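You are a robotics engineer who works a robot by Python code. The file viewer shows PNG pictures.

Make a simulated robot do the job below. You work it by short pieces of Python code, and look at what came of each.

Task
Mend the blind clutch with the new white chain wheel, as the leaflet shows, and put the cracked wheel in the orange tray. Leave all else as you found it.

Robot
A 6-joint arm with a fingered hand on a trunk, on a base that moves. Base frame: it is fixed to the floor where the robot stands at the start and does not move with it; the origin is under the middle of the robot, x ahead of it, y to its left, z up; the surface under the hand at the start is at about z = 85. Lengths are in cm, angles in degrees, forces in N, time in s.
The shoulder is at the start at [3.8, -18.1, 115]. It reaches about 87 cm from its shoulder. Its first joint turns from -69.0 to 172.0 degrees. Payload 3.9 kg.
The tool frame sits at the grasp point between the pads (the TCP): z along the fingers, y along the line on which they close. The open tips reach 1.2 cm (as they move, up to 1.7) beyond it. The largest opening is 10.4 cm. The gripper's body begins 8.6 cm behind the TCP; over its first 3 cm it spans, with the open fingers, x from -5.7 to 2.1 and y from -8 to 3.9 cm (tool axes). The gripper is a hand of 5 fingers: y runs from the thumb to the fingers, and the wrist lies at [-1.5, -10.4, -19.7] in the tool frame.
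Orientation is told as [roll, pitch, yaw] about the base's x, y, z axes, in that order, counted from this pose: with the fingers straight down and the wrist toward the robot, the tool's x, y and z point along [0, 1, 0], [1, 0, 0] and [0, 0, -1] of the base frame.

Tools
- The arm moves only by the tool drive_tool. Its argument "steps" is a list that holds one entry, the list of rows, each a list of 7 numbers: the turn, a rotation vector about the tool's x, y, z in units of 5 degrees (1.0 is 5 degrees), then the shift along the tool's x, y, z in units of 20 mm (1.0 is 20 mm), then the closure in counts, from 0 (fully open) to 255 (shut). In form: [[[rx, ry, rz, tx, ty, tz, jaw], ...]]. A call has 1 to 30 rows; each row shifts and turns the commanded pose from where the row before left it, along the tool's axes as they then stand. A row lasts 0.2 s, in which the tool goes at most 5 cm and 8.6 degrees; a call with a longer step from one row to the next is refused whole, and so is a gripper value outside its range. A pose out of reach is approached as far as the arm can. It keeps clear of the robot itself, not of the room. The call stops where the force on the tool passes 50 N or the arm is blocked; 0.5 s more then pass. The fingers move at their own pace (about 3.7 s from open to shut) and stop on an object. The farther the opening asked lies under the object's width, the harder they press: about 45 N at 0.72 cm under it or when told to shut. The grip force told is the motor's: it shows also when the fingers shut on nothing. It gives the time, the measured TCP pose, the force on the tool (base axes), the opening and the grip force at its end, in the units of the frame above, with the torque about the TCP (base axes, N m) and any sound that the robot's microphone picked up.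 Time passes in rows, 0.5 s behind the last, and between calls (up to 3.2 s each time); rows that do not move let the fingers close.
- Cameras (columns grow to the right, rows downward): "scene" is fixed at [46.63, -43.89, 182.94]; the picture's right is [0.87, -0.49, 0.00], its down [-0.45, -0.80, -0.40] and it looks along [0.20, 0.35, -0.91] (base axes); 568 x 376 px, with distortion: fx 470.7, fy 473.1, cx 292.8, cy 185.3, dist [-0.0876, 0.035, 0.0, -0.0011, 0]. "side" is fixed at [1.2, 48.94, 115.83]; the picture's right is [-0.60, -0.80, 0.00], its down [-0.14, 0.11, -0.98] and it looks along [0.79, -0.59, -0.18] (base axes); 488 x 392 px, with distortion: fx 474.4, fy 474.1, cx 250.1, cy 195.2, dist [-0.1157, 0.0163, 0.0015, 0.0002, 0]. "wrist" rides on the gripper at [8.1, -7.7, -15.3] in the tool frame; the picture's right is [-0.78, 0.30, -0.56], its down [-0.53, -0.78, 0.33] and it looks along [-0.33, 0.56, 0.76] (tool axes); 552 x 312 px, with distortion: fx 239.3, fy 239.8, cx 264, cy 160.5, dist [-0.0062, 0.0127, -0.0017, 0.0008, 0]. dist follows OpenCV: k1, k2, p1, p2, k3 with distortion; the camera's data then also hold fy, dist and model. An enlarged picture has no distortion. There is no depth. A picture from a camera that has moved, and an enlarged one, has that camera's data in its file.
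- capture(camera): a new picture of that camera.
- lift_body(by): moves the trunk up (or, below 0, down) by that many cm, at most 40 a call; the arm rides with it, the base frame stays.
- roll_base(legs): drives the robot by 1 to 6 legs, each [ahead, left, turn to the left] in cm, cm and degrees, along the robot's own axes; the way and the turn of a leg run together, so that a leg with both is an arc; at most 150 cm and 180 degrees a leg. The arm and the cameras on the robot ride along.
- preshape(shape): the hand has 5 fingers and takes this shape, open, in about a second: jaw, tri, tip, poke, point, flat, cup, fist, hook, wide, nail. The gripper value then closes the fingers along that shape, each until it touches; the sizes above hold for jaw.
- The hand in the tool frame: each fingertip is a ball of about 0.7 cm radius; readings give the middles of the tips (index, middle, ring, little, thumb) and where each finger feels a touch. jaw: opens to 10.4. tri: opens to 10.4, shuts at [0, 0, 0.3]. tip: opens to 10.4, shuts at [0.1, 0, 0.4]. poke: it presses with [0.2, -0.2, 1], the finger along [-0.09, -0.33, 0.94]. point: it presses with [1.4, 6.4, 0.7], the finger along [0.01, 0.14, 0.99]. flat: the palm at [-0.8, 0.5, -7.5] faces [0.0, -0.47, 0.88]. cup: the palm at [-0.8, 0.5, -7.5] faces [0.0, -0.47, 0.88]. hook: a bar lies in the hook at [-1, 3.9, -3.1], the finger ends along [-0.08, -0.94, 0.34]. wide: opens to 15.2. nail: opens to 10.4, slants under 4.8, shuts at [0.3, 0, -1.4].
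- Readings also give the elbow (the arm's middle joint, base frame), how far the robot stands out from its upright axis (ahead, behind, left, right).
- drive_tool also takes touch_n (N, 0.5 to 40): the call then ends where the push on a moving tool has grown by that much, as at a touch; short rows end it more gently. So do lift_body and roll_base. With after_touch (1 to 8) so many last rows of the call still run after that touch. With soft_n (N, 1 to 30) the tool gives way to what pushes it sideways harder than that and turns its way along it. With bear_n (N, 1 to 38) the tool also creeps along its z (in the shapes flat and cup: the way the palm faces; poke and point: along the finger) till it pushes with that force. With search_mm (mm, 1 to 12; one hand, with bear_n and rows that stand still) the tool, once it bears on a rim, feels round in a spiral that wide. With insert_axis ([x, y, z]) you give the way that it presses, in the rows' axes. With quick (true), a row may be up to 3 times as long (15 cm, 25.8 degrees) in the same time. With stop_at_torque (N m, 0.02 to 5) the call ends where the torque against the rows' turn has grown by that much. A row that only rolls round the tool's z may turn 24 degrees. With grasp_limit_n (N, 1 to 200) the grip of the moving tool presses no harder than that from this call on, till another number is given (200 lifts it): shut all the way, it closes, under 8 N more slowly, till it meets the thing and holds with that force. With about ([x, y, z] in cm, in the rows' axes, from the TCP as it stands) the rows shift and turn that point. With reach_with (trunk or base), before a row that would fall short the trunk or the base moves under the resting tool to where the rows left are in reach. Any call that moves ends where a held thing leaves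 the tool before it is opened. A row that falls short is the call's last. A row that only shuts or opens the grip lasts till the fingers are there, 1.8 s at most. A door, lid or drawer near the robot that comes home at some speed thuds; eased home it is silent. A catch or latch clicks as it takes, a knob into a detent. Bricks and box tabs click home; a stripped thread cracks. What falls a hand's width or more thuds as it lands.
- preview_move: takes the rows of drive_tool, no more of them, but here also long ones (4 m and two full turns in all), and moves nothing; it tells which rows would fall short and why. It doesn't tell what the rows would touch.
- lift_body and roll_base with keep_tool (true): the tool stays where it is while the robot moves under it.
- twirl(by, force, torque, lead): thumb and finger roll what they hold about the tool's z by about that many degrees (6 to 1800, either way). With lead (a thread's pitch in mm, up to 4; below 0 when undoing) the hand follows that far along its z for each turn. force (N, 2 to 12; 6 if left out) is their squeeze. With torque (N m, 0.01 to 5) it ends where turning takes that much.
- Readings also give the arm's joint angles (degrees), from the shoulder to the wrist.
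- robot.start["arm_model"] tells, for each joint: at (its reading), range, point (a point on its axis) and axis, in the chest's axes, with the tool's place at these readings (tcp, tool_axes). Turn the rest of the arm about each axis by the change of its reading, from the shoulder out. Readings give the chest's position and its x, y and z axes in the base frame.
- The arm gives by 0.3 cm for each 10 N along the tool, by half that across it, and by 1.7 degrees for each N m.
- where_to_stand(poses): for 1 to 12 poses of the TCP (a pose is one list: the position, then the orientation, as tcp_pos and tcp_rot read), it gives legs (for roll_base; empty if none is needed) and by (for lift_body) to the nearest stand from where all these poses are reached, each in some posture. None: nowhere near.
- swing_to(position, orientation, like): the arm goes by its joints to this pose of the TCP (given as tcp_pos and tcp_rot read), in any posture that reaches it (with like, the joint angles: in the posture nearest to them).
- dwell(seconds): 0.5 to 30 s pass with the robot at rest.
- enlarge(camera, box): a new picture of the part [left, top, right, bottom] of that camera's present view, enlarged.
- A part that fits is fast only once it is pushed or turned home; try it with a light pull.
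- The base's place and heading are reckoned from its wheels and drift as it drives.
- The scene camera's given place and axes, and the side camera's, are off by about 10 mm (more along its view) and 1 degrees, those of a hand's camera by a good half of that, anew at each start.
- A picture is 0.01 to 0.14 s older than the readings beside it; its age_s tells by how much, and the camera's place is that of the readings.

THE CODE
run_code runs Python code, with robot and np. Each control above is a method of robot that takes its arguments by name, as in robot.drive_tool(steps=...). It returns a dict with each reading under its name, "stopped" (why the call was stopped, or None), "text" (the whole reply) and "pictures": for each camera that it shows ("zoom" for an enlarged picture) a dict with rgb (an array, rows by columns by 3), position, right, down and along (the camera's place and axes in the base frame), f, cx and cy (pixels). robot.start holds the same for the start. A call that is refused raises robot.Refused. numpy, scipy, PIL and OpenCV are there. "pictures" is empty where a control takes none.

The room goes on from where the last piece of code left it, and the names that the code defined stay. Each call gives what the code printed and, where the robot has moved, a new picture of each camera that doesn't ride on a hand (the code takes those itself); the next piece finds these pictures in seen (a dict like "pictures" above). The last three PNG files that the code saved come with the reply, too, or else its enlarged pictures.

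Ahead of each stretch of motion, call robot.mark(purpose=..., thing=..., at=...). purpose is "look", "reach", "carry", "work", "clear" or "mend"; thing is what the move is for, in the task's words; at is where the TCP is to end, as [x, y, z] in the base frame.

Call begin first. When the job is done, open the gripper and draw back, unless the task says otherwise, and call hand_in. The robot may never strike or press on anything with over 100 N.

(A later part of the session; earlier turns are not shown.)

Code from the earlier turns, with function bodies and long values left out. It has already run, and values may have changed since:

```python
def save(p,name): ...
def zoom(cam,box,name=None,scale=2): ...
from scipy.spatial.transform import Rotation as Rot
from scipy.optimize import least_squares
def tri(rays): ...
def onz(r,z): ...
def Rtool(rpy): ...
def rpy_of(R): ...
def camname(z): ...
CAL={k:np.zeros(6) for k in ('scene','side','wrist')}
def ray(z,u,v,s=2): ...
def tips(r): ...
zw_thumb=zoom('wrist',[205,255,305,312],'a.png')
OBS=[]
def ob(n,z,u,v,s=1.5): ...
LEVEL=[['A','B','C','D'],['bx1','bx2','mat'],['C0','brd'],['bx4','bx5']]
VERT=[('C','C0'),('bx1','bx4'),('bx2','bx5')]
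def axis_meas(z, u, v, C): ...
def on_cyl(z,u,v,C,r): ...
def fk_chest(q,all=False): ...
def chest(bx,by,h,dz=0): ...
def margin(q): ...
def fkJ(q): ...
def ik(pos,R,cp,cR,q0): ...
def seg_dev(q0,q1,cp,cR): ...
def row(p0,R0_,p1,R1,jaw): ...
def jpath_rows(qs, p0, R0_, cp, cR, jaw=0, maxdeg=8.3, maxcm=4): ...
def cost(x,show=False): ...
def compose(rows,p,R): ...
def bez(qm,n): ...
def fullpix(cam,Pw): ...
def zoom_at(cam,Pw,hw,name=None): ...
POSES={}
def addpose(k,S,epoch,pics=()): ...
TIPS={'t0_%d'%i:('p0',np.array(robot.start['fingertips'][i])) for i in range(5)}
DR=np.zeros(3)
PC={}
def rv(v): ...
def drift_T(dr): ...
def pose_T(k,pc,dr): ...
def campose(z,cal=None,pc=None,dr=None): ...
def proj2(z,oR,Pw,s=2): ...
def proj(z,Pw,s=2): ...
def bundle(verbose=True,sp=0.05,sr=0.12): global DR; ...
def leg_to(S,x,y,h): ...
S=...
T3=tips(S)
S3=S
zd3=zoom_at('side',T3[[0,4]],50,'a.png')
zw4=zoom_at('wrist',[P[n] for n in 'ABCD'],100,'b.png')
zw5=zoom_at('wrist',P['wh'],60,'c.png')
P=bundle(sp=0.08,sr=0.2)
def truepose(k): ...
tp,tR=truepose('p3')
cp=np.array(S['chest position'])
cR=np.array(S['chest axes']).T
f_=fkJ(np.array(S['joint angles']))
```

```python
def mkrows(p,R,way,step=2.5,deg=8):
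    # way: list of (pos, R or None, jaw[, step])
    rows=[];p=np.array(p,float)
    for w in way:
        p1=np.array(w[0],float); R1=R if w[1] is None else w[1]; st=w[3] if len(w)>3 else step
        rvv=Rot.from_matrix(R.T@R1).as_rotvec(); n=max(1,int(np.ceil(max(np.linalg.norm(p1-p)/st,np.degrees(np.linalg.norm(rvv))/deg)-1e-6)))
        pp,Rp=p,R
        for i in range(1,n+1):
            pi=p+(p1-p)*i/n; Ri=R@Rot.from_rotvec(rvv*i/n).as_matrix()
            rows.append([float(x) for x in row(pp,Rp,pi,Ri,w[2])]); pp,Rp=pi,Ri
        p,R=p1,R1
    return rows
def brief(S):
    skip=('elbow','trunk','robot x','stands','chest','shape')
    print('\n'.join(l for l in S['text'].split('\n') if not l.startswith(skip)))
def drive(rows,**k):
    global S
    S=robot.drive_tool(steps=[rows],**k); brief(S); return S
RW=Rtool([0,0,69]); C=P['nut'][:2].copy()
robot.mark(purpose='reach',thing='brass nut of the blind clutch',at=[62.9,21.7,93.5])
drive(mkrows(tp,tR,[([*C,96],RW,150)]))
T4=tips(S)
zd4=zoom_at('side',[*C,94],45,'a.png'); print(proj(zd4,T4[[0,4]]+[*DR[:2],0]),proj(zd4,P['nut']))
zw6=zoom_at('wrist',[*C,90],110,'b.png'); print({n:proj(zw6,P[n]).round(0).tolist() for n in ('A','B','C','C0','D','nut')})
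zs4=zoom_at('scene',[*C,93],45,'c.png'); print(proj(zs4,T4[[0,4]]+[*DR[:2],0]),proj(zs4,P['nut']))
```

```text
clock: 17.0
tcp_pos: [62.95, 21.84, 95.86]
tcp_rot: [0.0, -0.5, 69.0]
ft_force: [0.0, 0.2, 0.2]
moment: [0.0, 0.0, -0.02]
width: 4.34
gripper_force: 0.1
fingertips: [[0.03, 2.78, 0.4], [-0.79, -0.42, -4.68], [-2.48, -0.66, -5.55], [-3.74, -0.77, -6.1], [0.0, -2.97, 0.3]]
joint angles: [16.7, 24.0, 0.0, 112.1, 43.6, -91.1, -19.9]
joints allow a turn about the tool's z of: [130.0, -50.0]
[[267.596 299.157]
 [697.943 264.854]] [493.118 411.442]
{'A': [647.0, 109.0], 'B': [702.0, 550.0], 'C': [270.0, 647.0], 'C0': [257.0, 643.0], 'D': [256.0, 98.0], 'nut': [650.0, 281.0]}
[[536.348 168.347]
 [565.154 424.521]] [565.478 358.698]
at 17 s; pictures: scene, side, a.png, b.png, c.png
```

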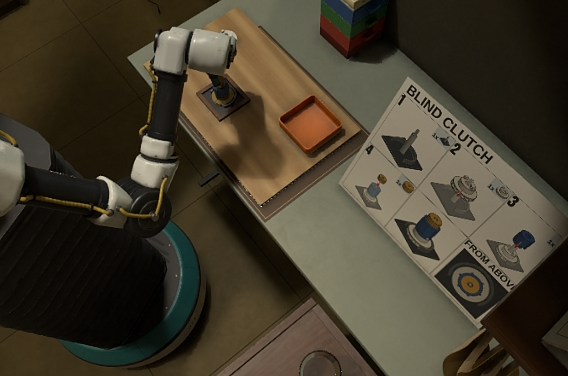

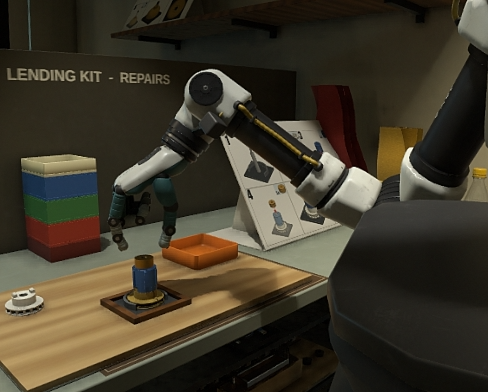

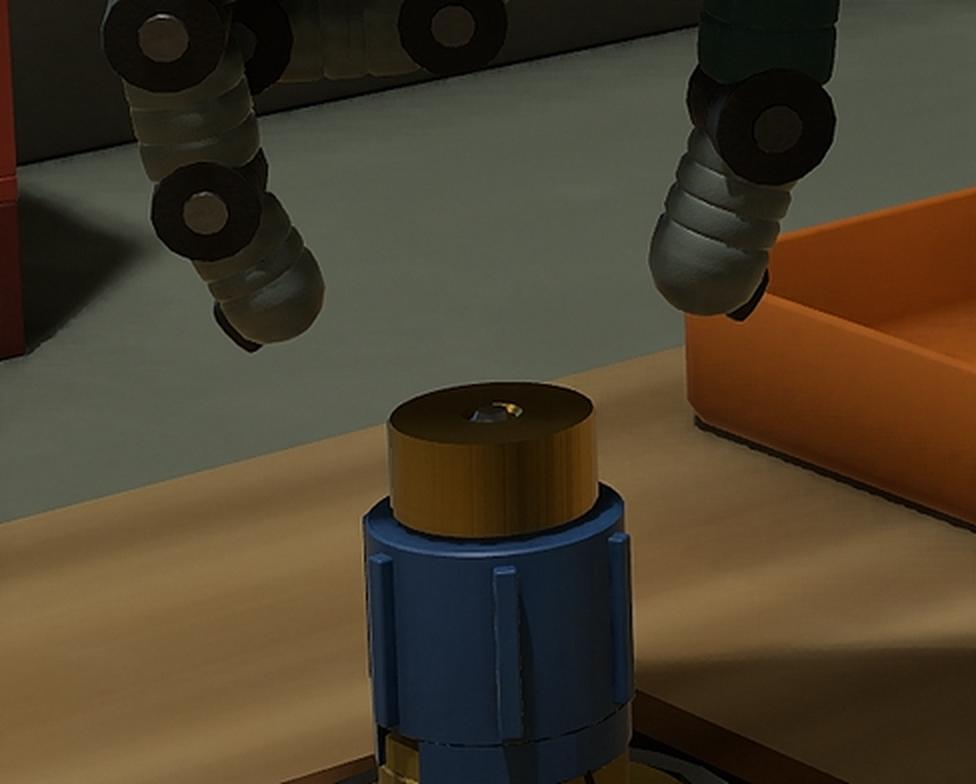

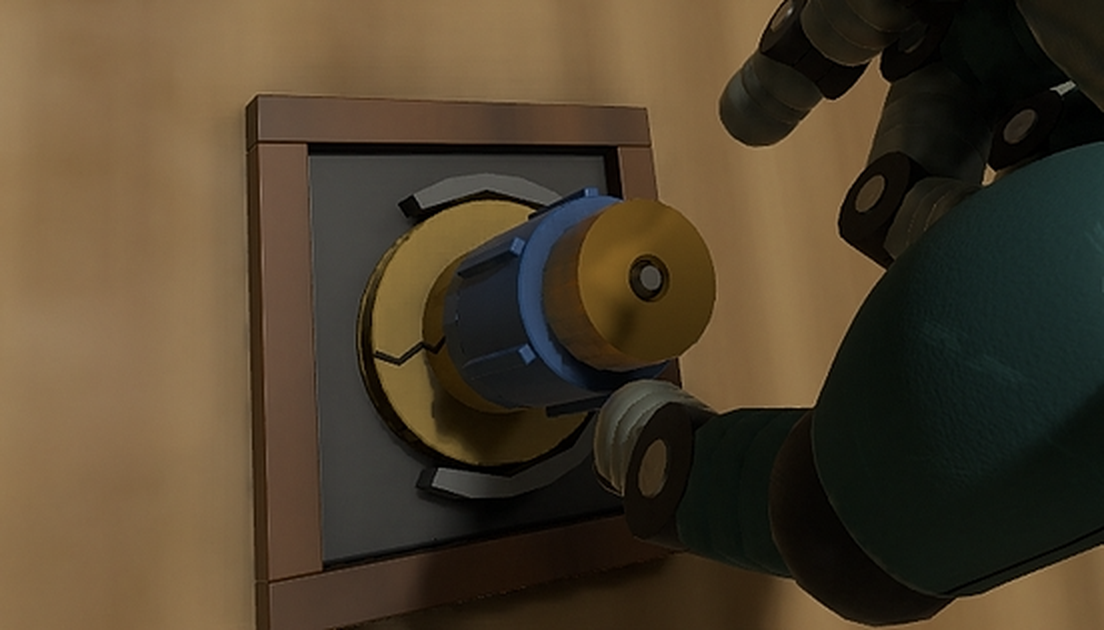

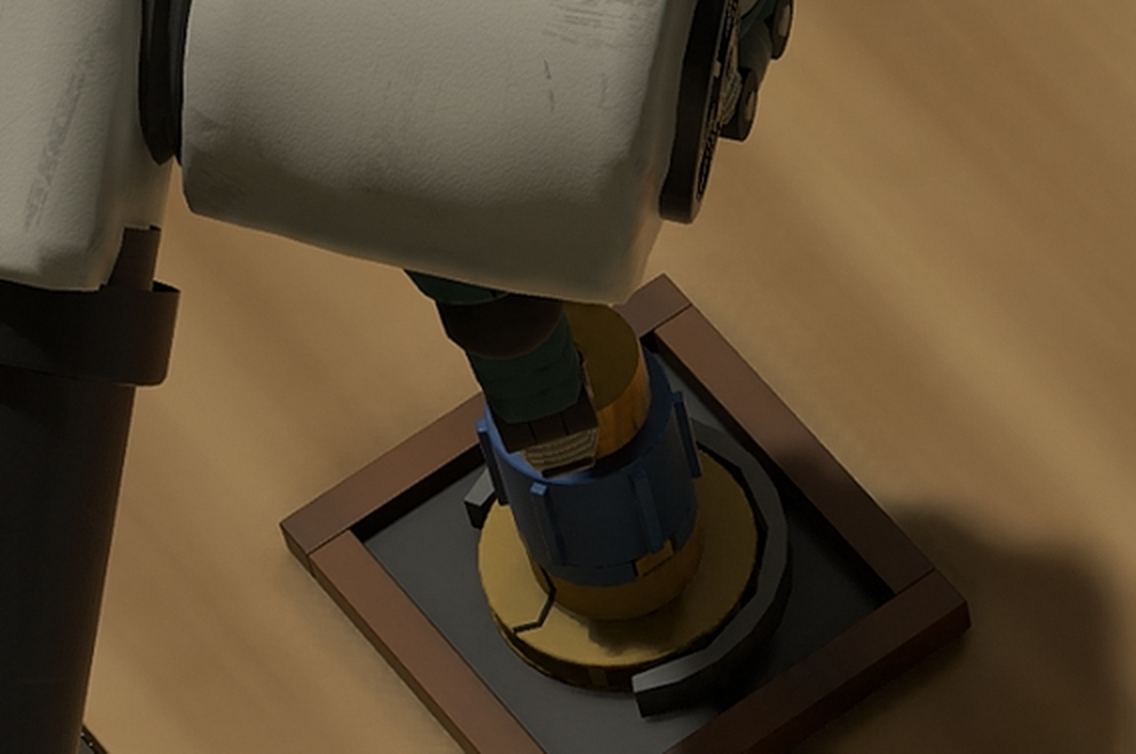

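```python
addpose('p4',S,1,[zw6])
for i in (0,4): TIPS['t4_%d'%i]=('p4',np.array(S['fingertips'][i]))
ob('t4_0',zd4,273,291,2); ob('t4_4',zd4,708,257,2); ob('t4_0',zw6,757,110,3); ob('t4_4',zs4,558,423,5)
for n,u,v in [('A',647,107),('D',258,95),('nut',649,278)]: ob(n,zw6,u,v)
ob('nut',zd4,491,411)
P=bundle(sp=0.1,sr=0.25); tp,tR=truepose('p4'); print(tp,rpy_of(tR)); C=P['nut'][:2].copy()
print('nut in tool',tR.T@(P['nut']-tp))
ZN=P['nut'][2]
drive(mkrows(tp,tR,[(np.array([*C,ZN-0.15])+RW@[0,0.05,0],RW,165,1.3)]))
zd5=zoom_at('side',[*C,93],40,'a.png')
zw7=zoom_at('wrist',[*C,92],80,'b.png')
```

```text
{'scene': array([ 0.663,  0.059,  0.437, -0.384, -1.014,  0.434]), 'side': array([-0.188,  0.196,  0.035, -0.446,  0.198, -0.533]), 'wrist': array([ 0.083, -0.307,  0.161, -0.679, -0.312, -0.332])} drift [ 0.131 -0.03  -0.261] [0.143 0.122 0.264]
{'p0': array([-0.131,  0.017, -0.089,  0.072, -0.105, -0.004]), 'p1': array([ 0.006,  0.015, -0.009,  0.004, -0.03 ,  0.041]), 'p2': array([ 0.101, -0.03 , -0.097,  0.072, -0.165, -0.134]), 'p3': array([ 0.028,  0.043,  0.115, -0.337,  0.138, -0.018]), 'p4': array([-0.028, -0.043,  0.094, -0.107, -0.012,  0.015])}
nut [63.052 21.738 93.641] [0.117 0.097 0.077]
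wh [71.603 37.322 88.383] [0.172 0.141 0.095]
A [66.795 27.438 87.098] [0.14  0.114 0.092]
C0 [59.332 16.024 86.253] [0.112 0.094 0.094]
bx1 [94.097 27.756 85.054] [0.188 0.173 0.126]
[('nut', 'si', [-2.3, -0.9]), ('t0_4', 'sc', [-11.8, -14.3]), ('t0_0', 'wr', [-3.1, -7.4]), ('t0_1', 'wr', [-7.3, -5.4]), ('t2_0', 'wr', [6.0, 1.5]), ('t2_4', 'wr', [9.7, -1.9]), ('t3_0', 'si', [2.7, 1.7]), ('B', 'wr', [-2.3, -1.0]), ('nut', 'wr', [-2.6, 2.1])]
[63.054 21.768 95.954] [-0.049 -0.404 68.755]
nut in tool [-0.008 -0.045  2.312]
clock: 17.9
tcp_pos: [62.91, 22.04, 94.46]
tcp_rot: [-0.2, -0.4, 69.6]
ft_force: [0.9, 2.7, 17.0]
moment: [-0.19, 0.11, -0.07]
width: 3.35
gripper_force: 0.0
fingertips: [[0.03, 2.78, 0.4], [-0.79, -0.42, -4.68], [-2.48, -0.66, -5.55], [-3.59, -0.85, -6.2], [0.03, -1.71, 0.08]]
touch: [-, -, -, -, [0.05, -1.72, 0.8]]
joint angles: [16.2, 22.8, 0.0, 109.8, 42.5, -89.4, -22.5]
joints allow a turn about the tool's z of: [140.0, -50.0]
at 18 s; pictures: scene, side, a.png, b.png
```

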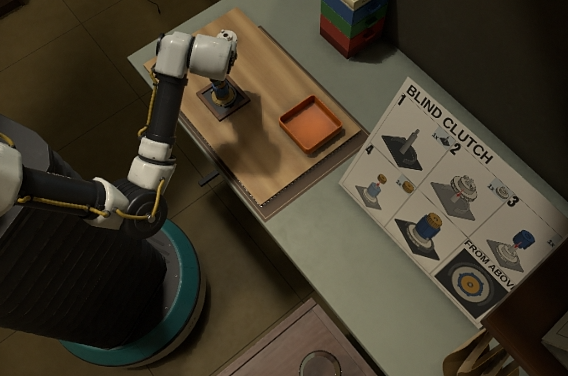

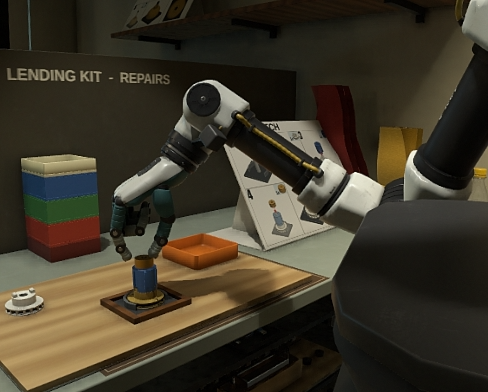

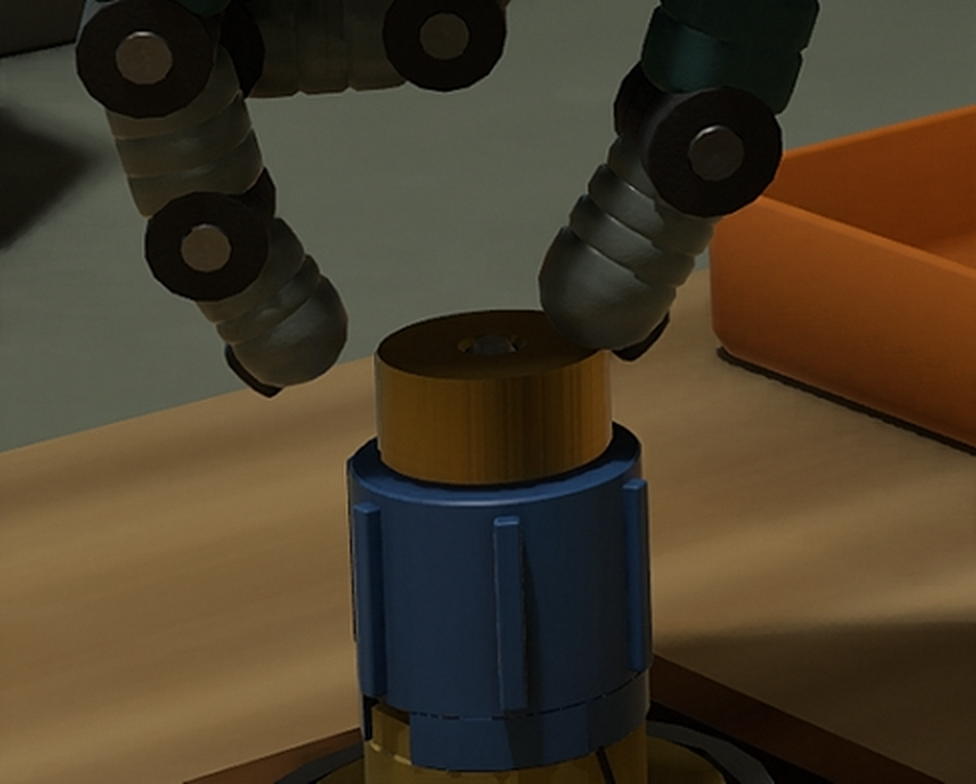

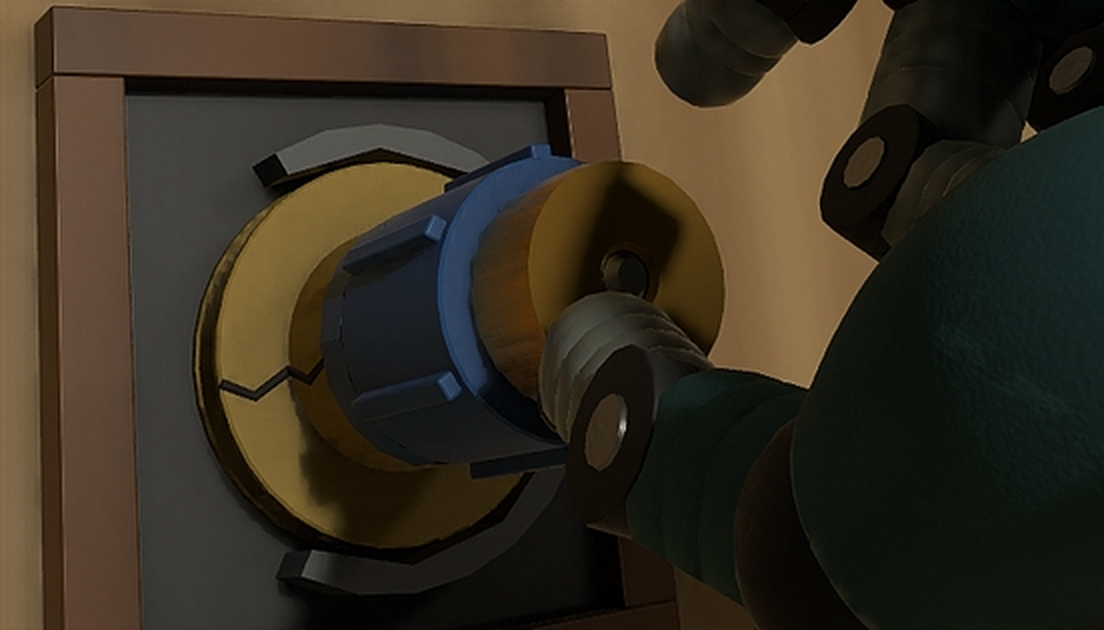

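```python
robot.mark(purpose='mend',thing='brass nut of the blind clutch',at=[62.9,21.8,95.0])
drive([[0,0,0,0,0,-0.65,165],[0,0,0,0,0,-0.1,140],[0,0,0,0,0,0,140]])
zd5=zoom_at('side',[*C,93],40,'a.png')
```

```text
clock: 18.9
tcp_pos: [62.74, 21.73, 95.03]
tcp_rot: [0.1, 0.2, 69.5]
ft_force: [0.4, 0.2, 0.0]
moment: [-0.01, -0.01, -0.02]
width: 4.87
gripper_force: 0.0
fingertips: [[0.04, 3.03, 0.44], [-0.79, -0.42, -4.68], [-2.48, -0.66, -5.55], [-3.59, -0.85, -6.2], [-0.08, -3.24, 0.38]]
joint angles: [16.5, 23.3, 0.0, 111.0, 43.0, -91.0, -21.3]
joints allow a turn about the tool's z of: [130.0, -50.0]
at 19 s; pictures: scene, side, a.png
```

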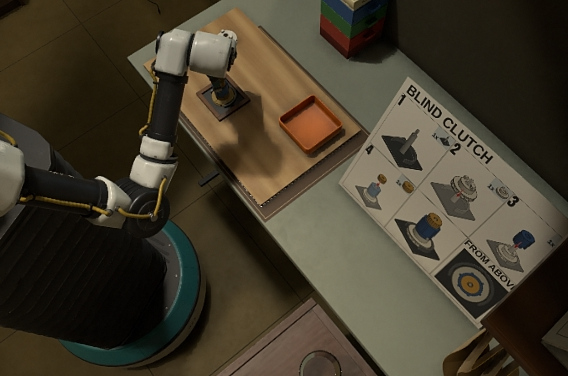

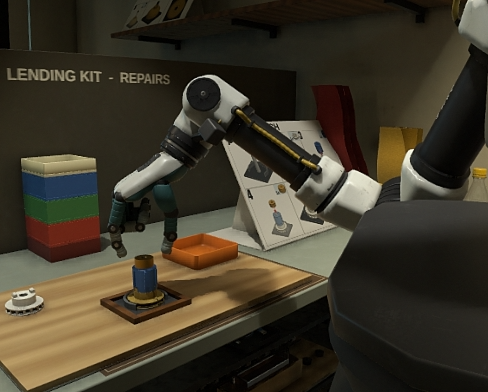

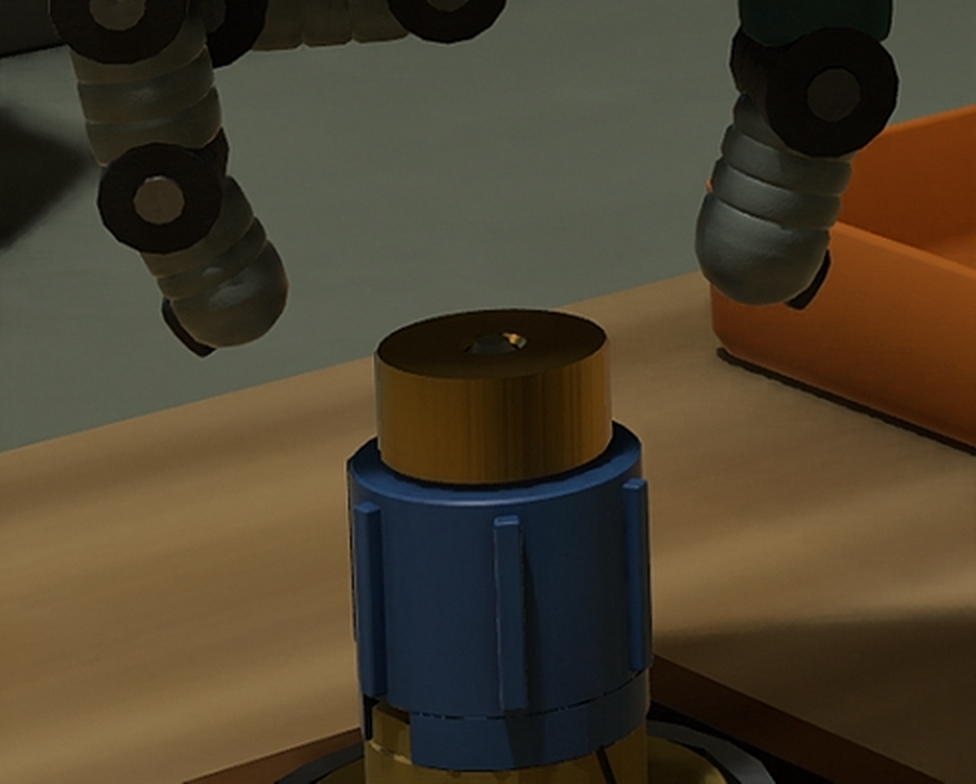

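```python
print(axis_meas(zd5,228,288,C),axis_meas(zd5,762,238,C))
robot.mark(purpose='reach',thing='brass nut of the blind clutch',at=[62.9,21.8,93.5])
drive([[0,0,0,0,0,0.39,140],[0,0,0,0,0,0.39,140]],touch_n=4)
zd5=zoom_at('side',[*C,93],40,'a.png')
zw7=zoom_at('wrist',[*C,90.5],100,'b.png')
```

```text
(-3.068, 94.573) (3.273, 94.818)
clock: 20.1
tcp_pos: [62.91, 21.69, 93.41]
tcp_rot: [0.2, 0.2, 69.6]
ft_force: [-0.4, 0.1, 0.3]
moment: [0.02, -0.01, 0.01]
width: 4.77
gripper_force: 0.1
fingertips: [[0.04, 3.03, 0.44], [-0.79, -0.42, -4.68], [-2.48, -0.66, -5.55], [-3.59, -0.85, -6.2], [-0.08, -3.24, 0.38]]
joint angles: [15.5, 22.6, 0.0, 109.3, 42.2, -89.0, -23.0]
joints allow a turn about the tool's z of: [140.0, -50.0]
at 20 s; pictures: scene, side, a.png, b.png
```

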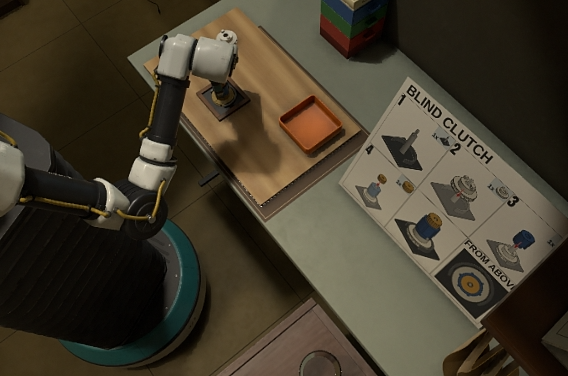

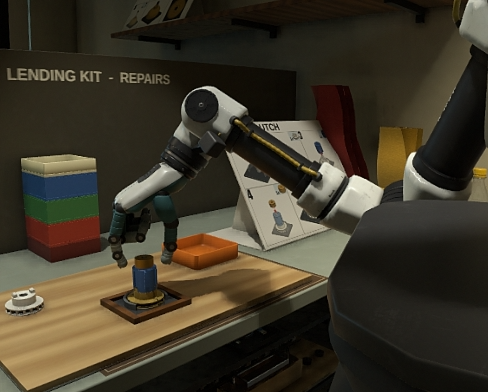

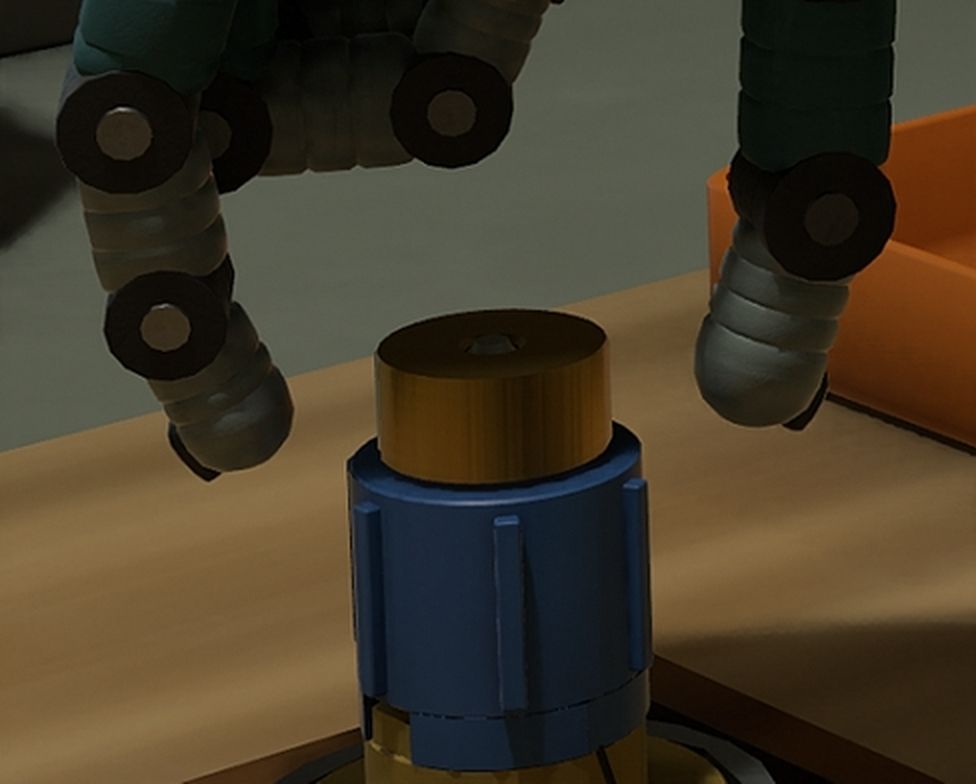

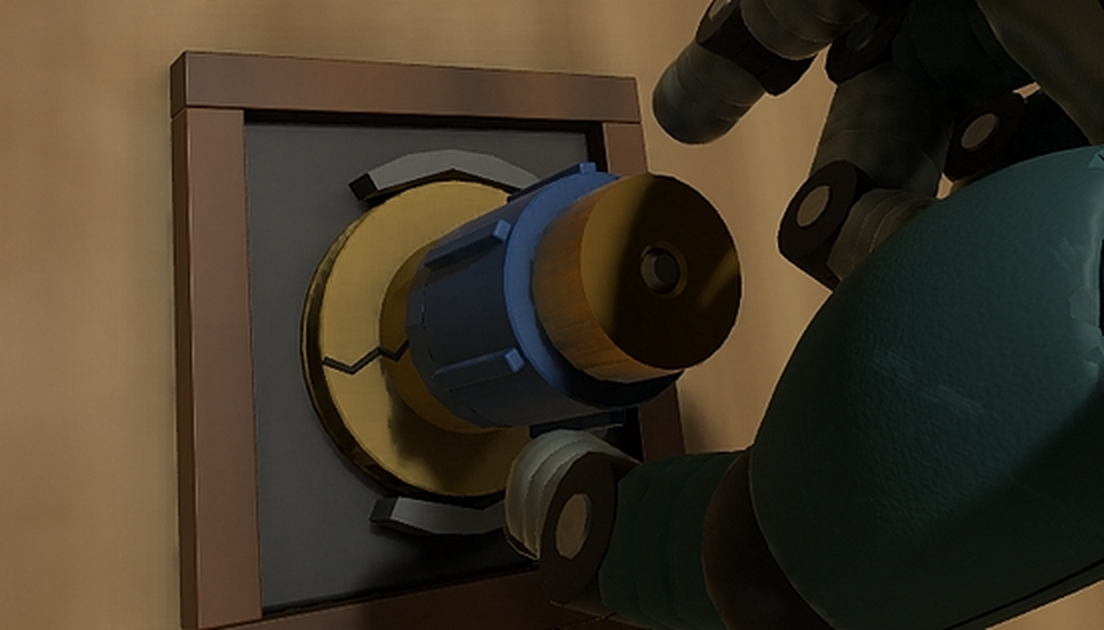

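```python
addpose('p5',S,1,[zw7])
for i in (0,4): TIPS['t5_%d'%i]=('p5',np.array(S['fingertips'][i]))
ob('t5_0',zd5,234,411,3); ob('t5_4',zd5,761,361,3); ob('t5_0',zw7,694,103,3)
for n,u,v in [('A',635,78),('D',185,51),('nut',661,268)]: ob(n,zw7,u,v)
P=bundle(False,sp=0.1,sr=0.25); tp,tR=truepose('p5'); print(tp,rpy_of(tR),DR); C=P['nut'][:2].copy(); ZN=P['nut'][2]
e=tR.T@(P['nut']-tp); print('nut in tool',e,P['nut'])
zd_ref=zd5; zw_ref=zw7
if np.linalg.norm(e[:2])<0.12:
    robot.mark(purpose='work',thing='brass nut of the blind clutch',at=[62.9,21.7,94.8])
    S=robot.twirl(by=-360,lead=-1.0,force=6); brief(S)
    zd6=zoom_at('side',[*C,93],40,'a.png')
    zw8=zoom_at('wrist',[*C,90.5],100,'b.png')
```

```text
[63.181 21.586 93.399] [ 0.234  0.308 69.622] [ 0.178 -0.053 -0.136]
nut in tool [ 0.175  0.089 -0.239] [63.049 21.731 93.638]
at 20 s; pictures: none, as the robot has not moved
```

```python
P=bundle(True,sp=0.1,sr=0.25)
zs5=zoom_at('scene',[*C,93],40,'a.png'); print(proj(zs5,tp+np.array(S['fingertips'])[[0,4]]@tR.T),proj(zs5,P['nut']))
zw7b=zoom('wrist',[180,0,400,125],'b.png'); print({n:proj(zw7b,P[n]).round(0).tolist() for n in ('A','wh','bx1','bx2','bx4')})
zw7c=zoom('wrist',[90,215,260,312],'c.png'); print({n:proj(zw7c,P[n]).round(0).tolist() for n in ('C','C0')})
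```

```text
{'scene': array([ 0.645,  0.096,  0.378, -0.377, -1.001,  0.45 ]), 'side': array([-0.189,  0.197,  0.004, -0.444,  0.21 , -0.533]), 'wrist': array([ 0.079, -0.244,  0.145, -0.633, -0.305, -0.276])} drift [ 0.178 -0.053 -0.136] [0.136 0.113 0.244]
{'p0': array([-0.119,  0.009, -0.086,  0.067, -0.095, -0.003]), 'p1': array([ 0.007,  0.012, -0.01 , -0.014, -0.026,  0.044]), 'p2': array([ 0.092, -0.018, -0.09 ,  0.042, -0.186, -0.128]), 'p3': array([-0.008,  0.06 ,  0.115, -0.264,  0.157, -0.104]), 'p4': array([-0.082, -0.007,  0.099, -0.011, -0.048, -0.051]), 'p5': array([ 0.093, -0.052, -0.011, -0.09 ,  0.07 ,  0.159])}
nut [63.049 21.731 93.638] [0.115 0.096 0.064]
wh [71.611 37.321 88.379] [0.169 0.137 0.08 ]
A [66.794 27.436 87.091] [0.138 0.111 0.077]
C0 [59.328 16.014 86.247] [0.11  0.093 0.079]
bx1 [94.121 27.746 85.05 ] [0.18  0.172 0.113]
[('nut', 'si', [-2.3, -0.9]), ('t0_3', 'si', [-6.2, 4.4]), ('t0_4', 'sc', [-10.6, -14.9]), ('t0_0', 'wr', [-3.2, -11.4]), ('t0_1', 'wr', [-7.4, -9.4]), ('t2_0', 'si', [-5.1, -0.8]), ('t2_4', 'si', [-4.3, 1.5]), ('t2_0', 'wr', [6.1, -1.7]), ('t2_4', 'wr', [10.4, -6.4]), ('nut', 'wr', [-2.7, 1.1]), ('t4_4', 'si', [-3.7, 0.1]), ('t5_0', 'si', [10.7, 3.2]), ('t5_4', 'si', [4.8, -0.2]), ('t5_0', 'wr', [4.2, 11.7])]
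[[561.397 236.321]
 [605.426 542.664]] [563.922 355.826]
{'A': [419.0, 854.0], 'wh': [597.0, 537.0], 'bx1': [1028.0, 1018.0], 'bx2': [1121.0, 1349.0], 'bx4': [1263.0, 972.0]}
{'C': [611.0, 451.0], 'C0': [591.0, 445.0]}
at 20 s; pictures: a.png, b.png, c.png
```

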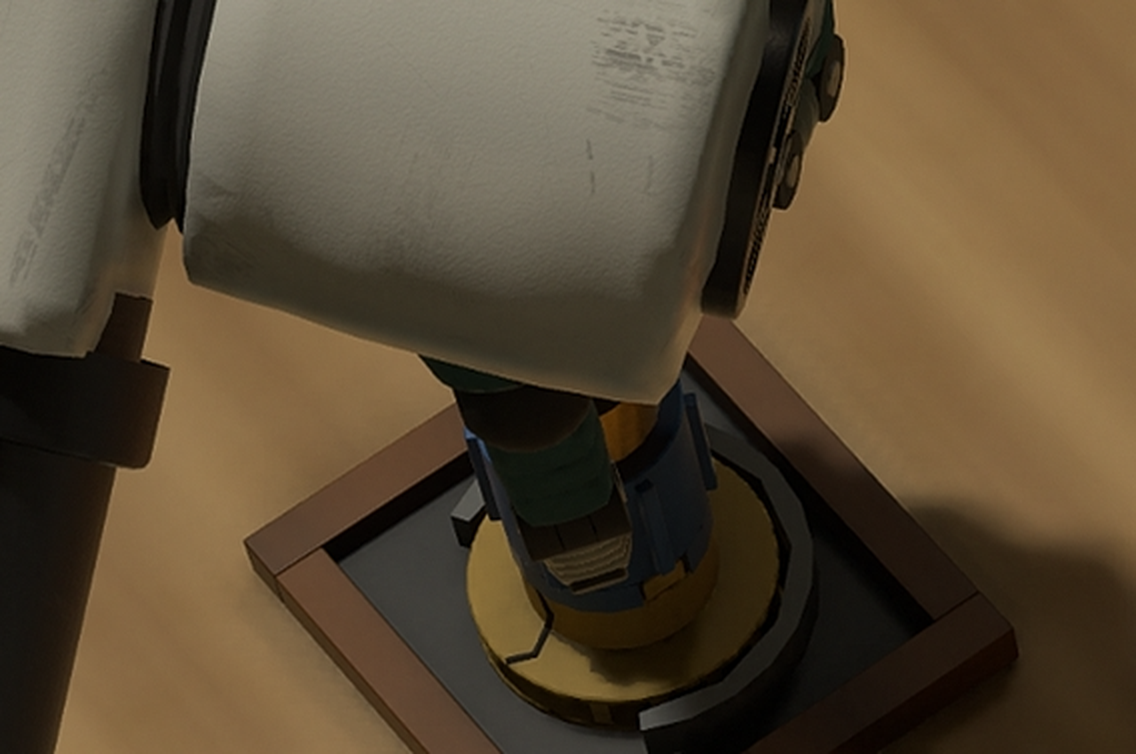

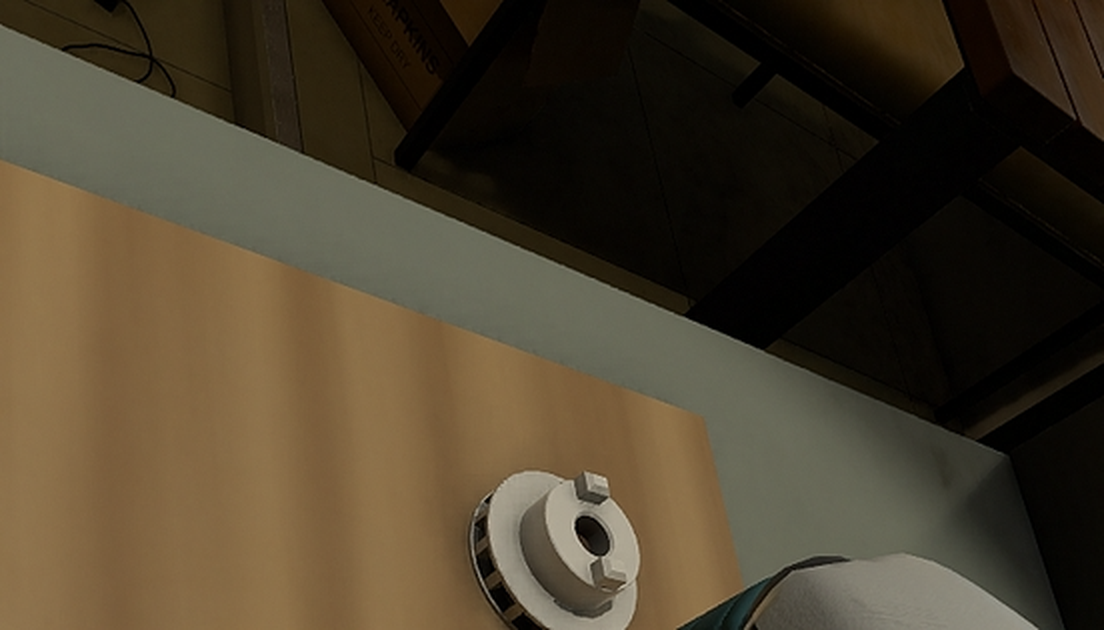

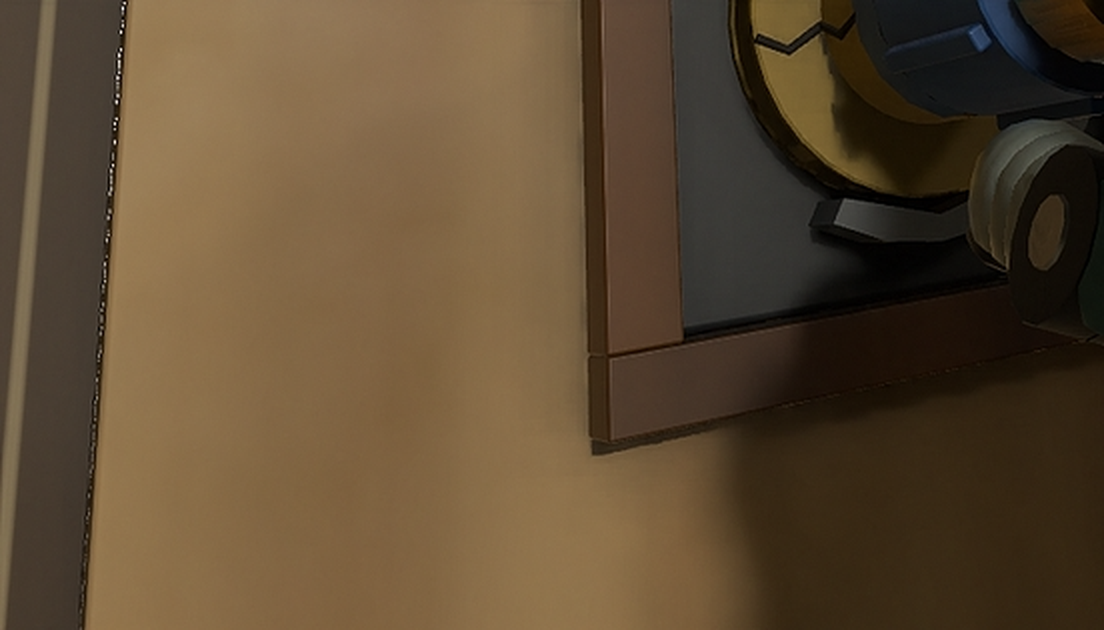

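```python
zw7b['pose']=zw7c['pose']='p5'
ob('t5_4',zs5,592,543,5); ob('wh',zw7b,592,535); ob('C',zw7c,610,441); ob('C0',zw7c,590,437)
def bundle(verbose=True,sp=0.08,sr=0.22):
    global DR
    names=sorted({o[0] for o in OBS}); ks=list(POSES)
    P0=[TIPS[n][1] if n in TIPS else P[n] if n in P else tri([ray(*o[1:4]) for o in OBS if o[0]==n])[0] for n in names]
    x0=np.concatenate([CAL['scene'],CAL['side'],CAL['wrist'],DR]+[PC.get(k,np.zeros(6)) for k in ks]+[np.ravel(P0)]); n0=21+6*len(ks)
    for o in OBS: campose(o[1])
    def unp(x): return {'scene':x[:6],'side':x[6:12],'wrist':x[12:18]},x[18:21],dict(zip(ks,x[21:n0].reshape(-1,6))),dict(zip(names,x[n0:].reshape(-1,3)))
    def f(x,raw=False):
        cal,dr,pc,Pp=unp(x); r=[]; cache={}; rt=[]
        for n,(k,t) in TIPS.items():
            if n not in Pp: continue
            rt.append((Pp[n]-t)/0.05); R,tt=pose_T(k,pc,dr); Pp[n]=R@(POSES[k][0]+POSES[k][1]@Pp[n])+tt
        for n,z,u,v,s in OBS:
            key=z.get('pose') or z['cam']
            if key not in cache: cache[key]=campose(z,cal,pc,dr)
            r.append((proj2(z,cache[key],Pp[n])-[u,v])/(1 if raw else s))
        if raw: return r
        for L in LEVEL: r.append([(Pp[n][2]-Pp[L[0]][2])/(0.15 if n=='mat' else 0.02) for n in L[1:]])
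        for a,b in VERT: r.append((Pp[a][:2]-Pp[b][:2])/0.03)
        for k,sc in (('scene',1),('side',1),('wrist',0.55)): r.append(cal[k]/(sc*np.array([0.7,0.7,1.2,0.7,0.7,0.7])))
        r.append(dr/3)
        for k in ks: r.append(pc[k]/[sp,sp,sp,sr,sr,sr])
        return np.concatenate(r+rt)
    s=least_squares(f,x0,loss='soft_l1',f_scale=2); cal,DR,pc,Pp=unp(s.x); CAL.update(cal); PC.update(pc)
    sd=np.sqrt(np.diag(np.linalg.inv(s.jac.T@s.jac)))
    if verbose:
        print(cal,sd[12:18],'drift',DR,sd[18:21]); print(pc)
        for n in ('nut','wh','A','C0','bx1'): i=names.index(n); print(n,Pp[n],sd[n0+3*i:n0+3*i+3])
        print([(o[0],camname(o[1])[:2],r.round(1).tolist()) for o,r in zip(OBS,f(s.x,True)) if np.linalg.norm(r)>1.5*o[4]])
    return Pp
P=bundle(); tp,tR=truepose('p5'); print(tp,rpy_of(tR)); C=P['nut'][:2].copy(); ZN=P['nut'][2]
print('nut in tool',tR.T@(P['nut']-tp),P['t5_0'],P['t5_4'])
```

```text
{'scene': array([ 0.755,  0.149,  0.035, -0.395, -1.038,  0.447]), 'side': array([-0.173,  0.237, -0.285, -0.429,  0.224, -0.544]), 'wrist': array([ 0.072, -0.236,  0.051, -0.626, -0.268, -0.284])} [0.059 0.071 0.072 0.171 0.148 0.194] drift [ 0.127 -0.014 -0.22 ] [0.124 0.105 0.207]
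{'p0': array([-0.105,  0.012, -0.039,  0.064, -0.033, -0.006]), 'p1': array([ 0.004,  0.008,  0.002,  0.02 , -0.013,  0.03 ]), 'p2': array([ 0.089, -0.018, -0.086, -0.022, -0.121, -0.124]), 'p3': array([ 0.002,  0.045,  0.062, -0.148,  0.106, -0.011]), 'p4': array([-0.048,  0.025,  0.053, -0.049,  0.007, -0.001]), 'p5': array([ 0.046, -0.074,  0.008, -0.008, -0.035,  0.01 ])}
nut [63.029 21.767 93.581] [0.11  0.093 0.058]
wh [71.623 37.418 88.299] [0.169 0.141 0.076]
A [66.793 27.494 87.013] [0.135 0.112 0.074]
C0 [59.296 16.029 86.168] [0.103 0.087 0.078]
bx1 [94.208 27.8   84.963] [0.184 0.173 0.112]
[('t0_3', 'si', [-6.6, 3.9]), ('t0_4', 'sc', [-7.3, -13.7]), ('t0_0', 'wr', [-2.6, -7.7]), ('t0_1', 'wr', [-5.8, -6.1])]
[63.082 21.602 93.418] [ 0.164  0.195 69.389]
nut in tool [ 0.108  0.135 -0.163] [0.095 3.173 0.447] [-0.048 -3.171  0.402]
at 20 s; pictures: none, as the robot has not moved
```

```python
drive([[0,0,0,0.045,0.05,-0.02,140]])
robot.mark(purpose='work',thing='brass nut of the blind clutch',at=[62.9,21.8,94.8])
S=robot.twirl(by=-360,lead=-1.0,force=6); brief(S)
zd6=zoom_at('side',[*C,93],40,'a.png')
zw8=zoom_at('wrist',[*C,90.5],100,'b.png')
print(proj(zd6,P['nut']))
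```

```text
clock: 20.7
tcp_pos: [62.85, 22.03, 93.46]
tcp_rot: [0.1, 0.2, 69.5]
ft_force: [-0.2, 0.4, 0.5]
moment: [-0.03, 0.02, -0.01]
width: 4.77
gripper_force: 0.0
fingertips: [[0.04, 3.03, 0.44], [-0.79, -0.42, -4.68], [-2.48, -0.66, -5.55], [-3.59, -0.85, -6.2], [-0.08, -3.24, 0.38]]
joint angles: [15.6, 22.1, 0.0, 109.4, 41.8, -89.2, -23.0]
joints allow a turn about the tool's z of: [140.0, -50.0]
clock: 88.9
tcp_pos: [61.65, 20.91, 94.64]
tcp_rot: [0.6, -0.3, 98.4]
ft_force: [-2.8, 0.6, 1.0]
mean force: [-1.92, 0.87, 0.41]
moment: [0.02, 0.03, 0.04]
width: 0.01
gripper_force: 8.0
fingertips: [[0.13, 0.91, 0.46], [-0.8, -0.28, -4.71], [-2.48, -0.66, -5.55], [-3.59, -0.85, -6.2], [-0.07, -0.38, 0.29]]
touch: [[-0.29, 0.78, 1.02], -, -, -, -]
joint angles: [21.5, 27.8, 0.0, 103.0, 62.5, -99.2, -46.2]
fingers rolled: -302.0
strokes: 9
stopped: the grip shut on nothing
[492.159 342.694]
at 89 s; pictures: scene, side, a.png, b.png
```

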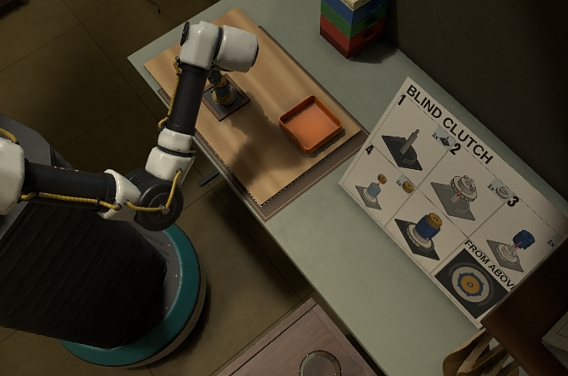

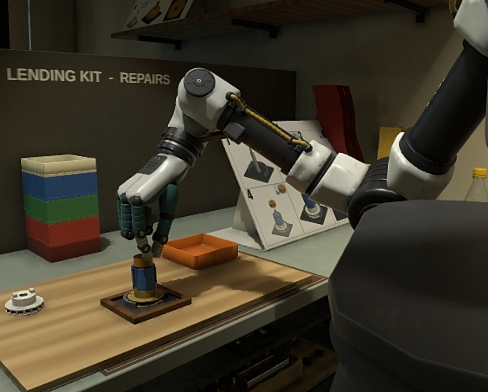

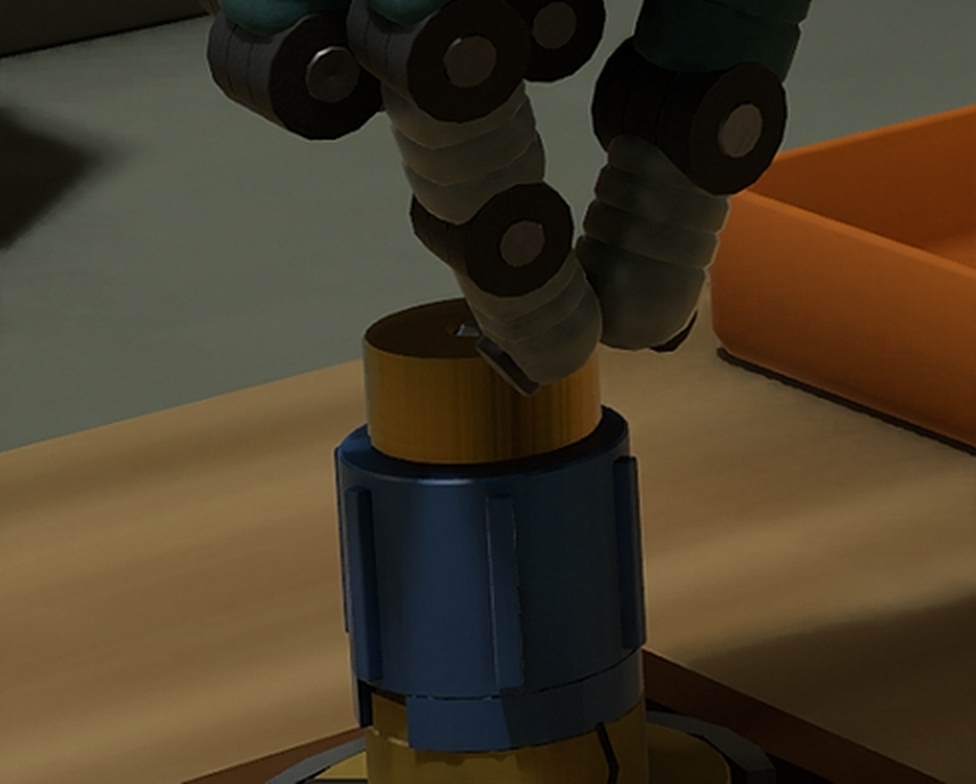

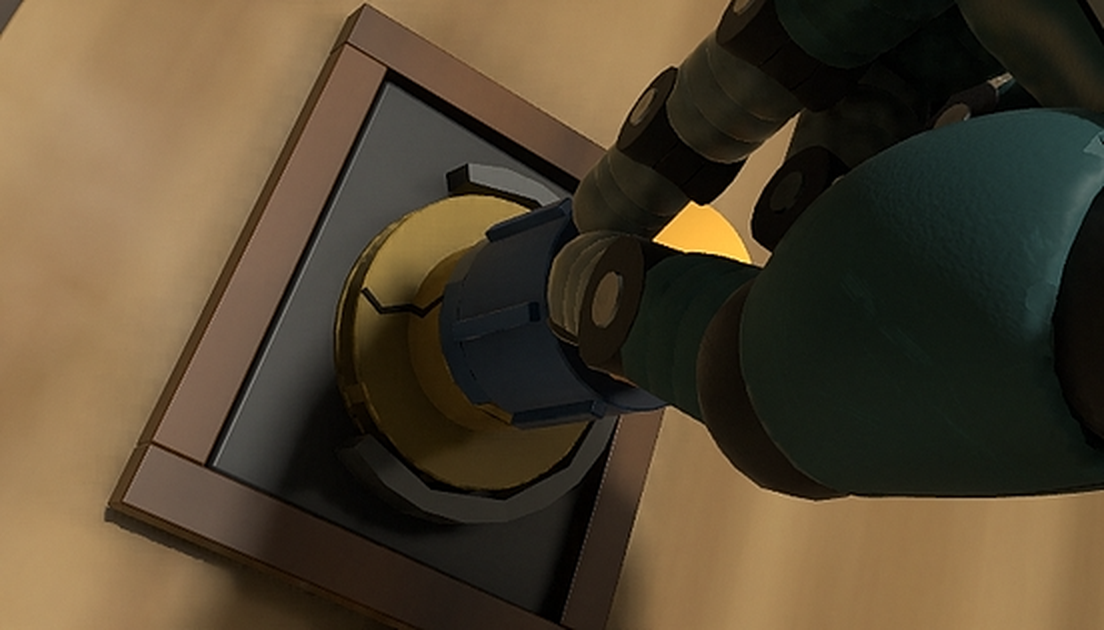

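```python
print(S['text'])
zt=zoom('side',[95,250,200,330],'c.png')
robot.mark(purpose='mend',thing='blind clutch',at=[62.9,21.9,95.6])
p=np.array(S['tcp_pos']);R=Rtool(S['tcp_rot'])
drive(mkrows(p,R,[(p+[-0.2,0,0.6],None,255,0.2),(p+[0,0,1.1],None,140,0.5),([62.9,21.9,95.7],Rtool([0,0,100]),140,0.3)]))
zd6=zoom('side',[95,250,200,330],'a.png')
zd7=zoom_at('side',[*C,93],40,'b.png')
```

```text
clock: 88.9
tcp_pos: [61.65, 20.91, 94.64]
tcp_rot: [0.6, -0.3, 98.4]
ft_force: [-2.8, 0.6, 1.0]
mean force: [-1.92, 0.87, 0.41]
moment: [0.02, 0.03, 0.04]
width: 0.01
gripper_force: 8.0
shape: tip
fingertips: [[0.13, 0.91, 0.46], [-0.8, -0.28, -4.71], [-2.48, -0.66, -5.55], [-3.59, -0.85, -6.2], [-0.07, -0.38, 0.29]]
touch: [[-0.29, 0.78, 1.02], -, -, -, -]
joint angles: [21.5, 27.8, 0.0, 103.0, 62.5, -99.2, -46.2]
elbow: [38.4, -2.67, 103.52]
trunk travel left (down, up): [-39.8, 5.9]
robot x, y, heading: [8.18, 17.41, 33.2]
stands out: [53.5, 30.6, 28.4, 42.3]
chest position: [5.69, 15.89, 129.41]
chest axes: [[0.8356, 0.5492, -0.0107], [-0.5492, 0.8357, 0.0027], [0.0104, 0.0036, 0.9999]]
fingers rolled: -302.0
strokes: 9
stopped: the grip shut on nothing
clock: 91.8
tcp_pos: [63.02, 21.86, 95.64]
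tcp_rot: [0.2, 0.4, 100.1]
ft_force: [0.3, -0.3, 0.1]
moment: [0.0, -0.02, 0.01]
width: 4.81
gripper_force: 0.1
fingertips: [[-0.02, 3.07, 0.42], [-0.94, -0.33, -4.67], [-2.47, -0.72, -5.66], [-3.74, -0.92, -6.18], [-0.01, -3.1, 0.3]]
joint angles: [25.8, 25.3, 0.0, 99.8, 60.3, -102.4, -48.4]
joints allow a turn about the tool's z of: [160.0, -20.0]
at 92 s; pictures: scene, side, c.png, a.png, b.png
```

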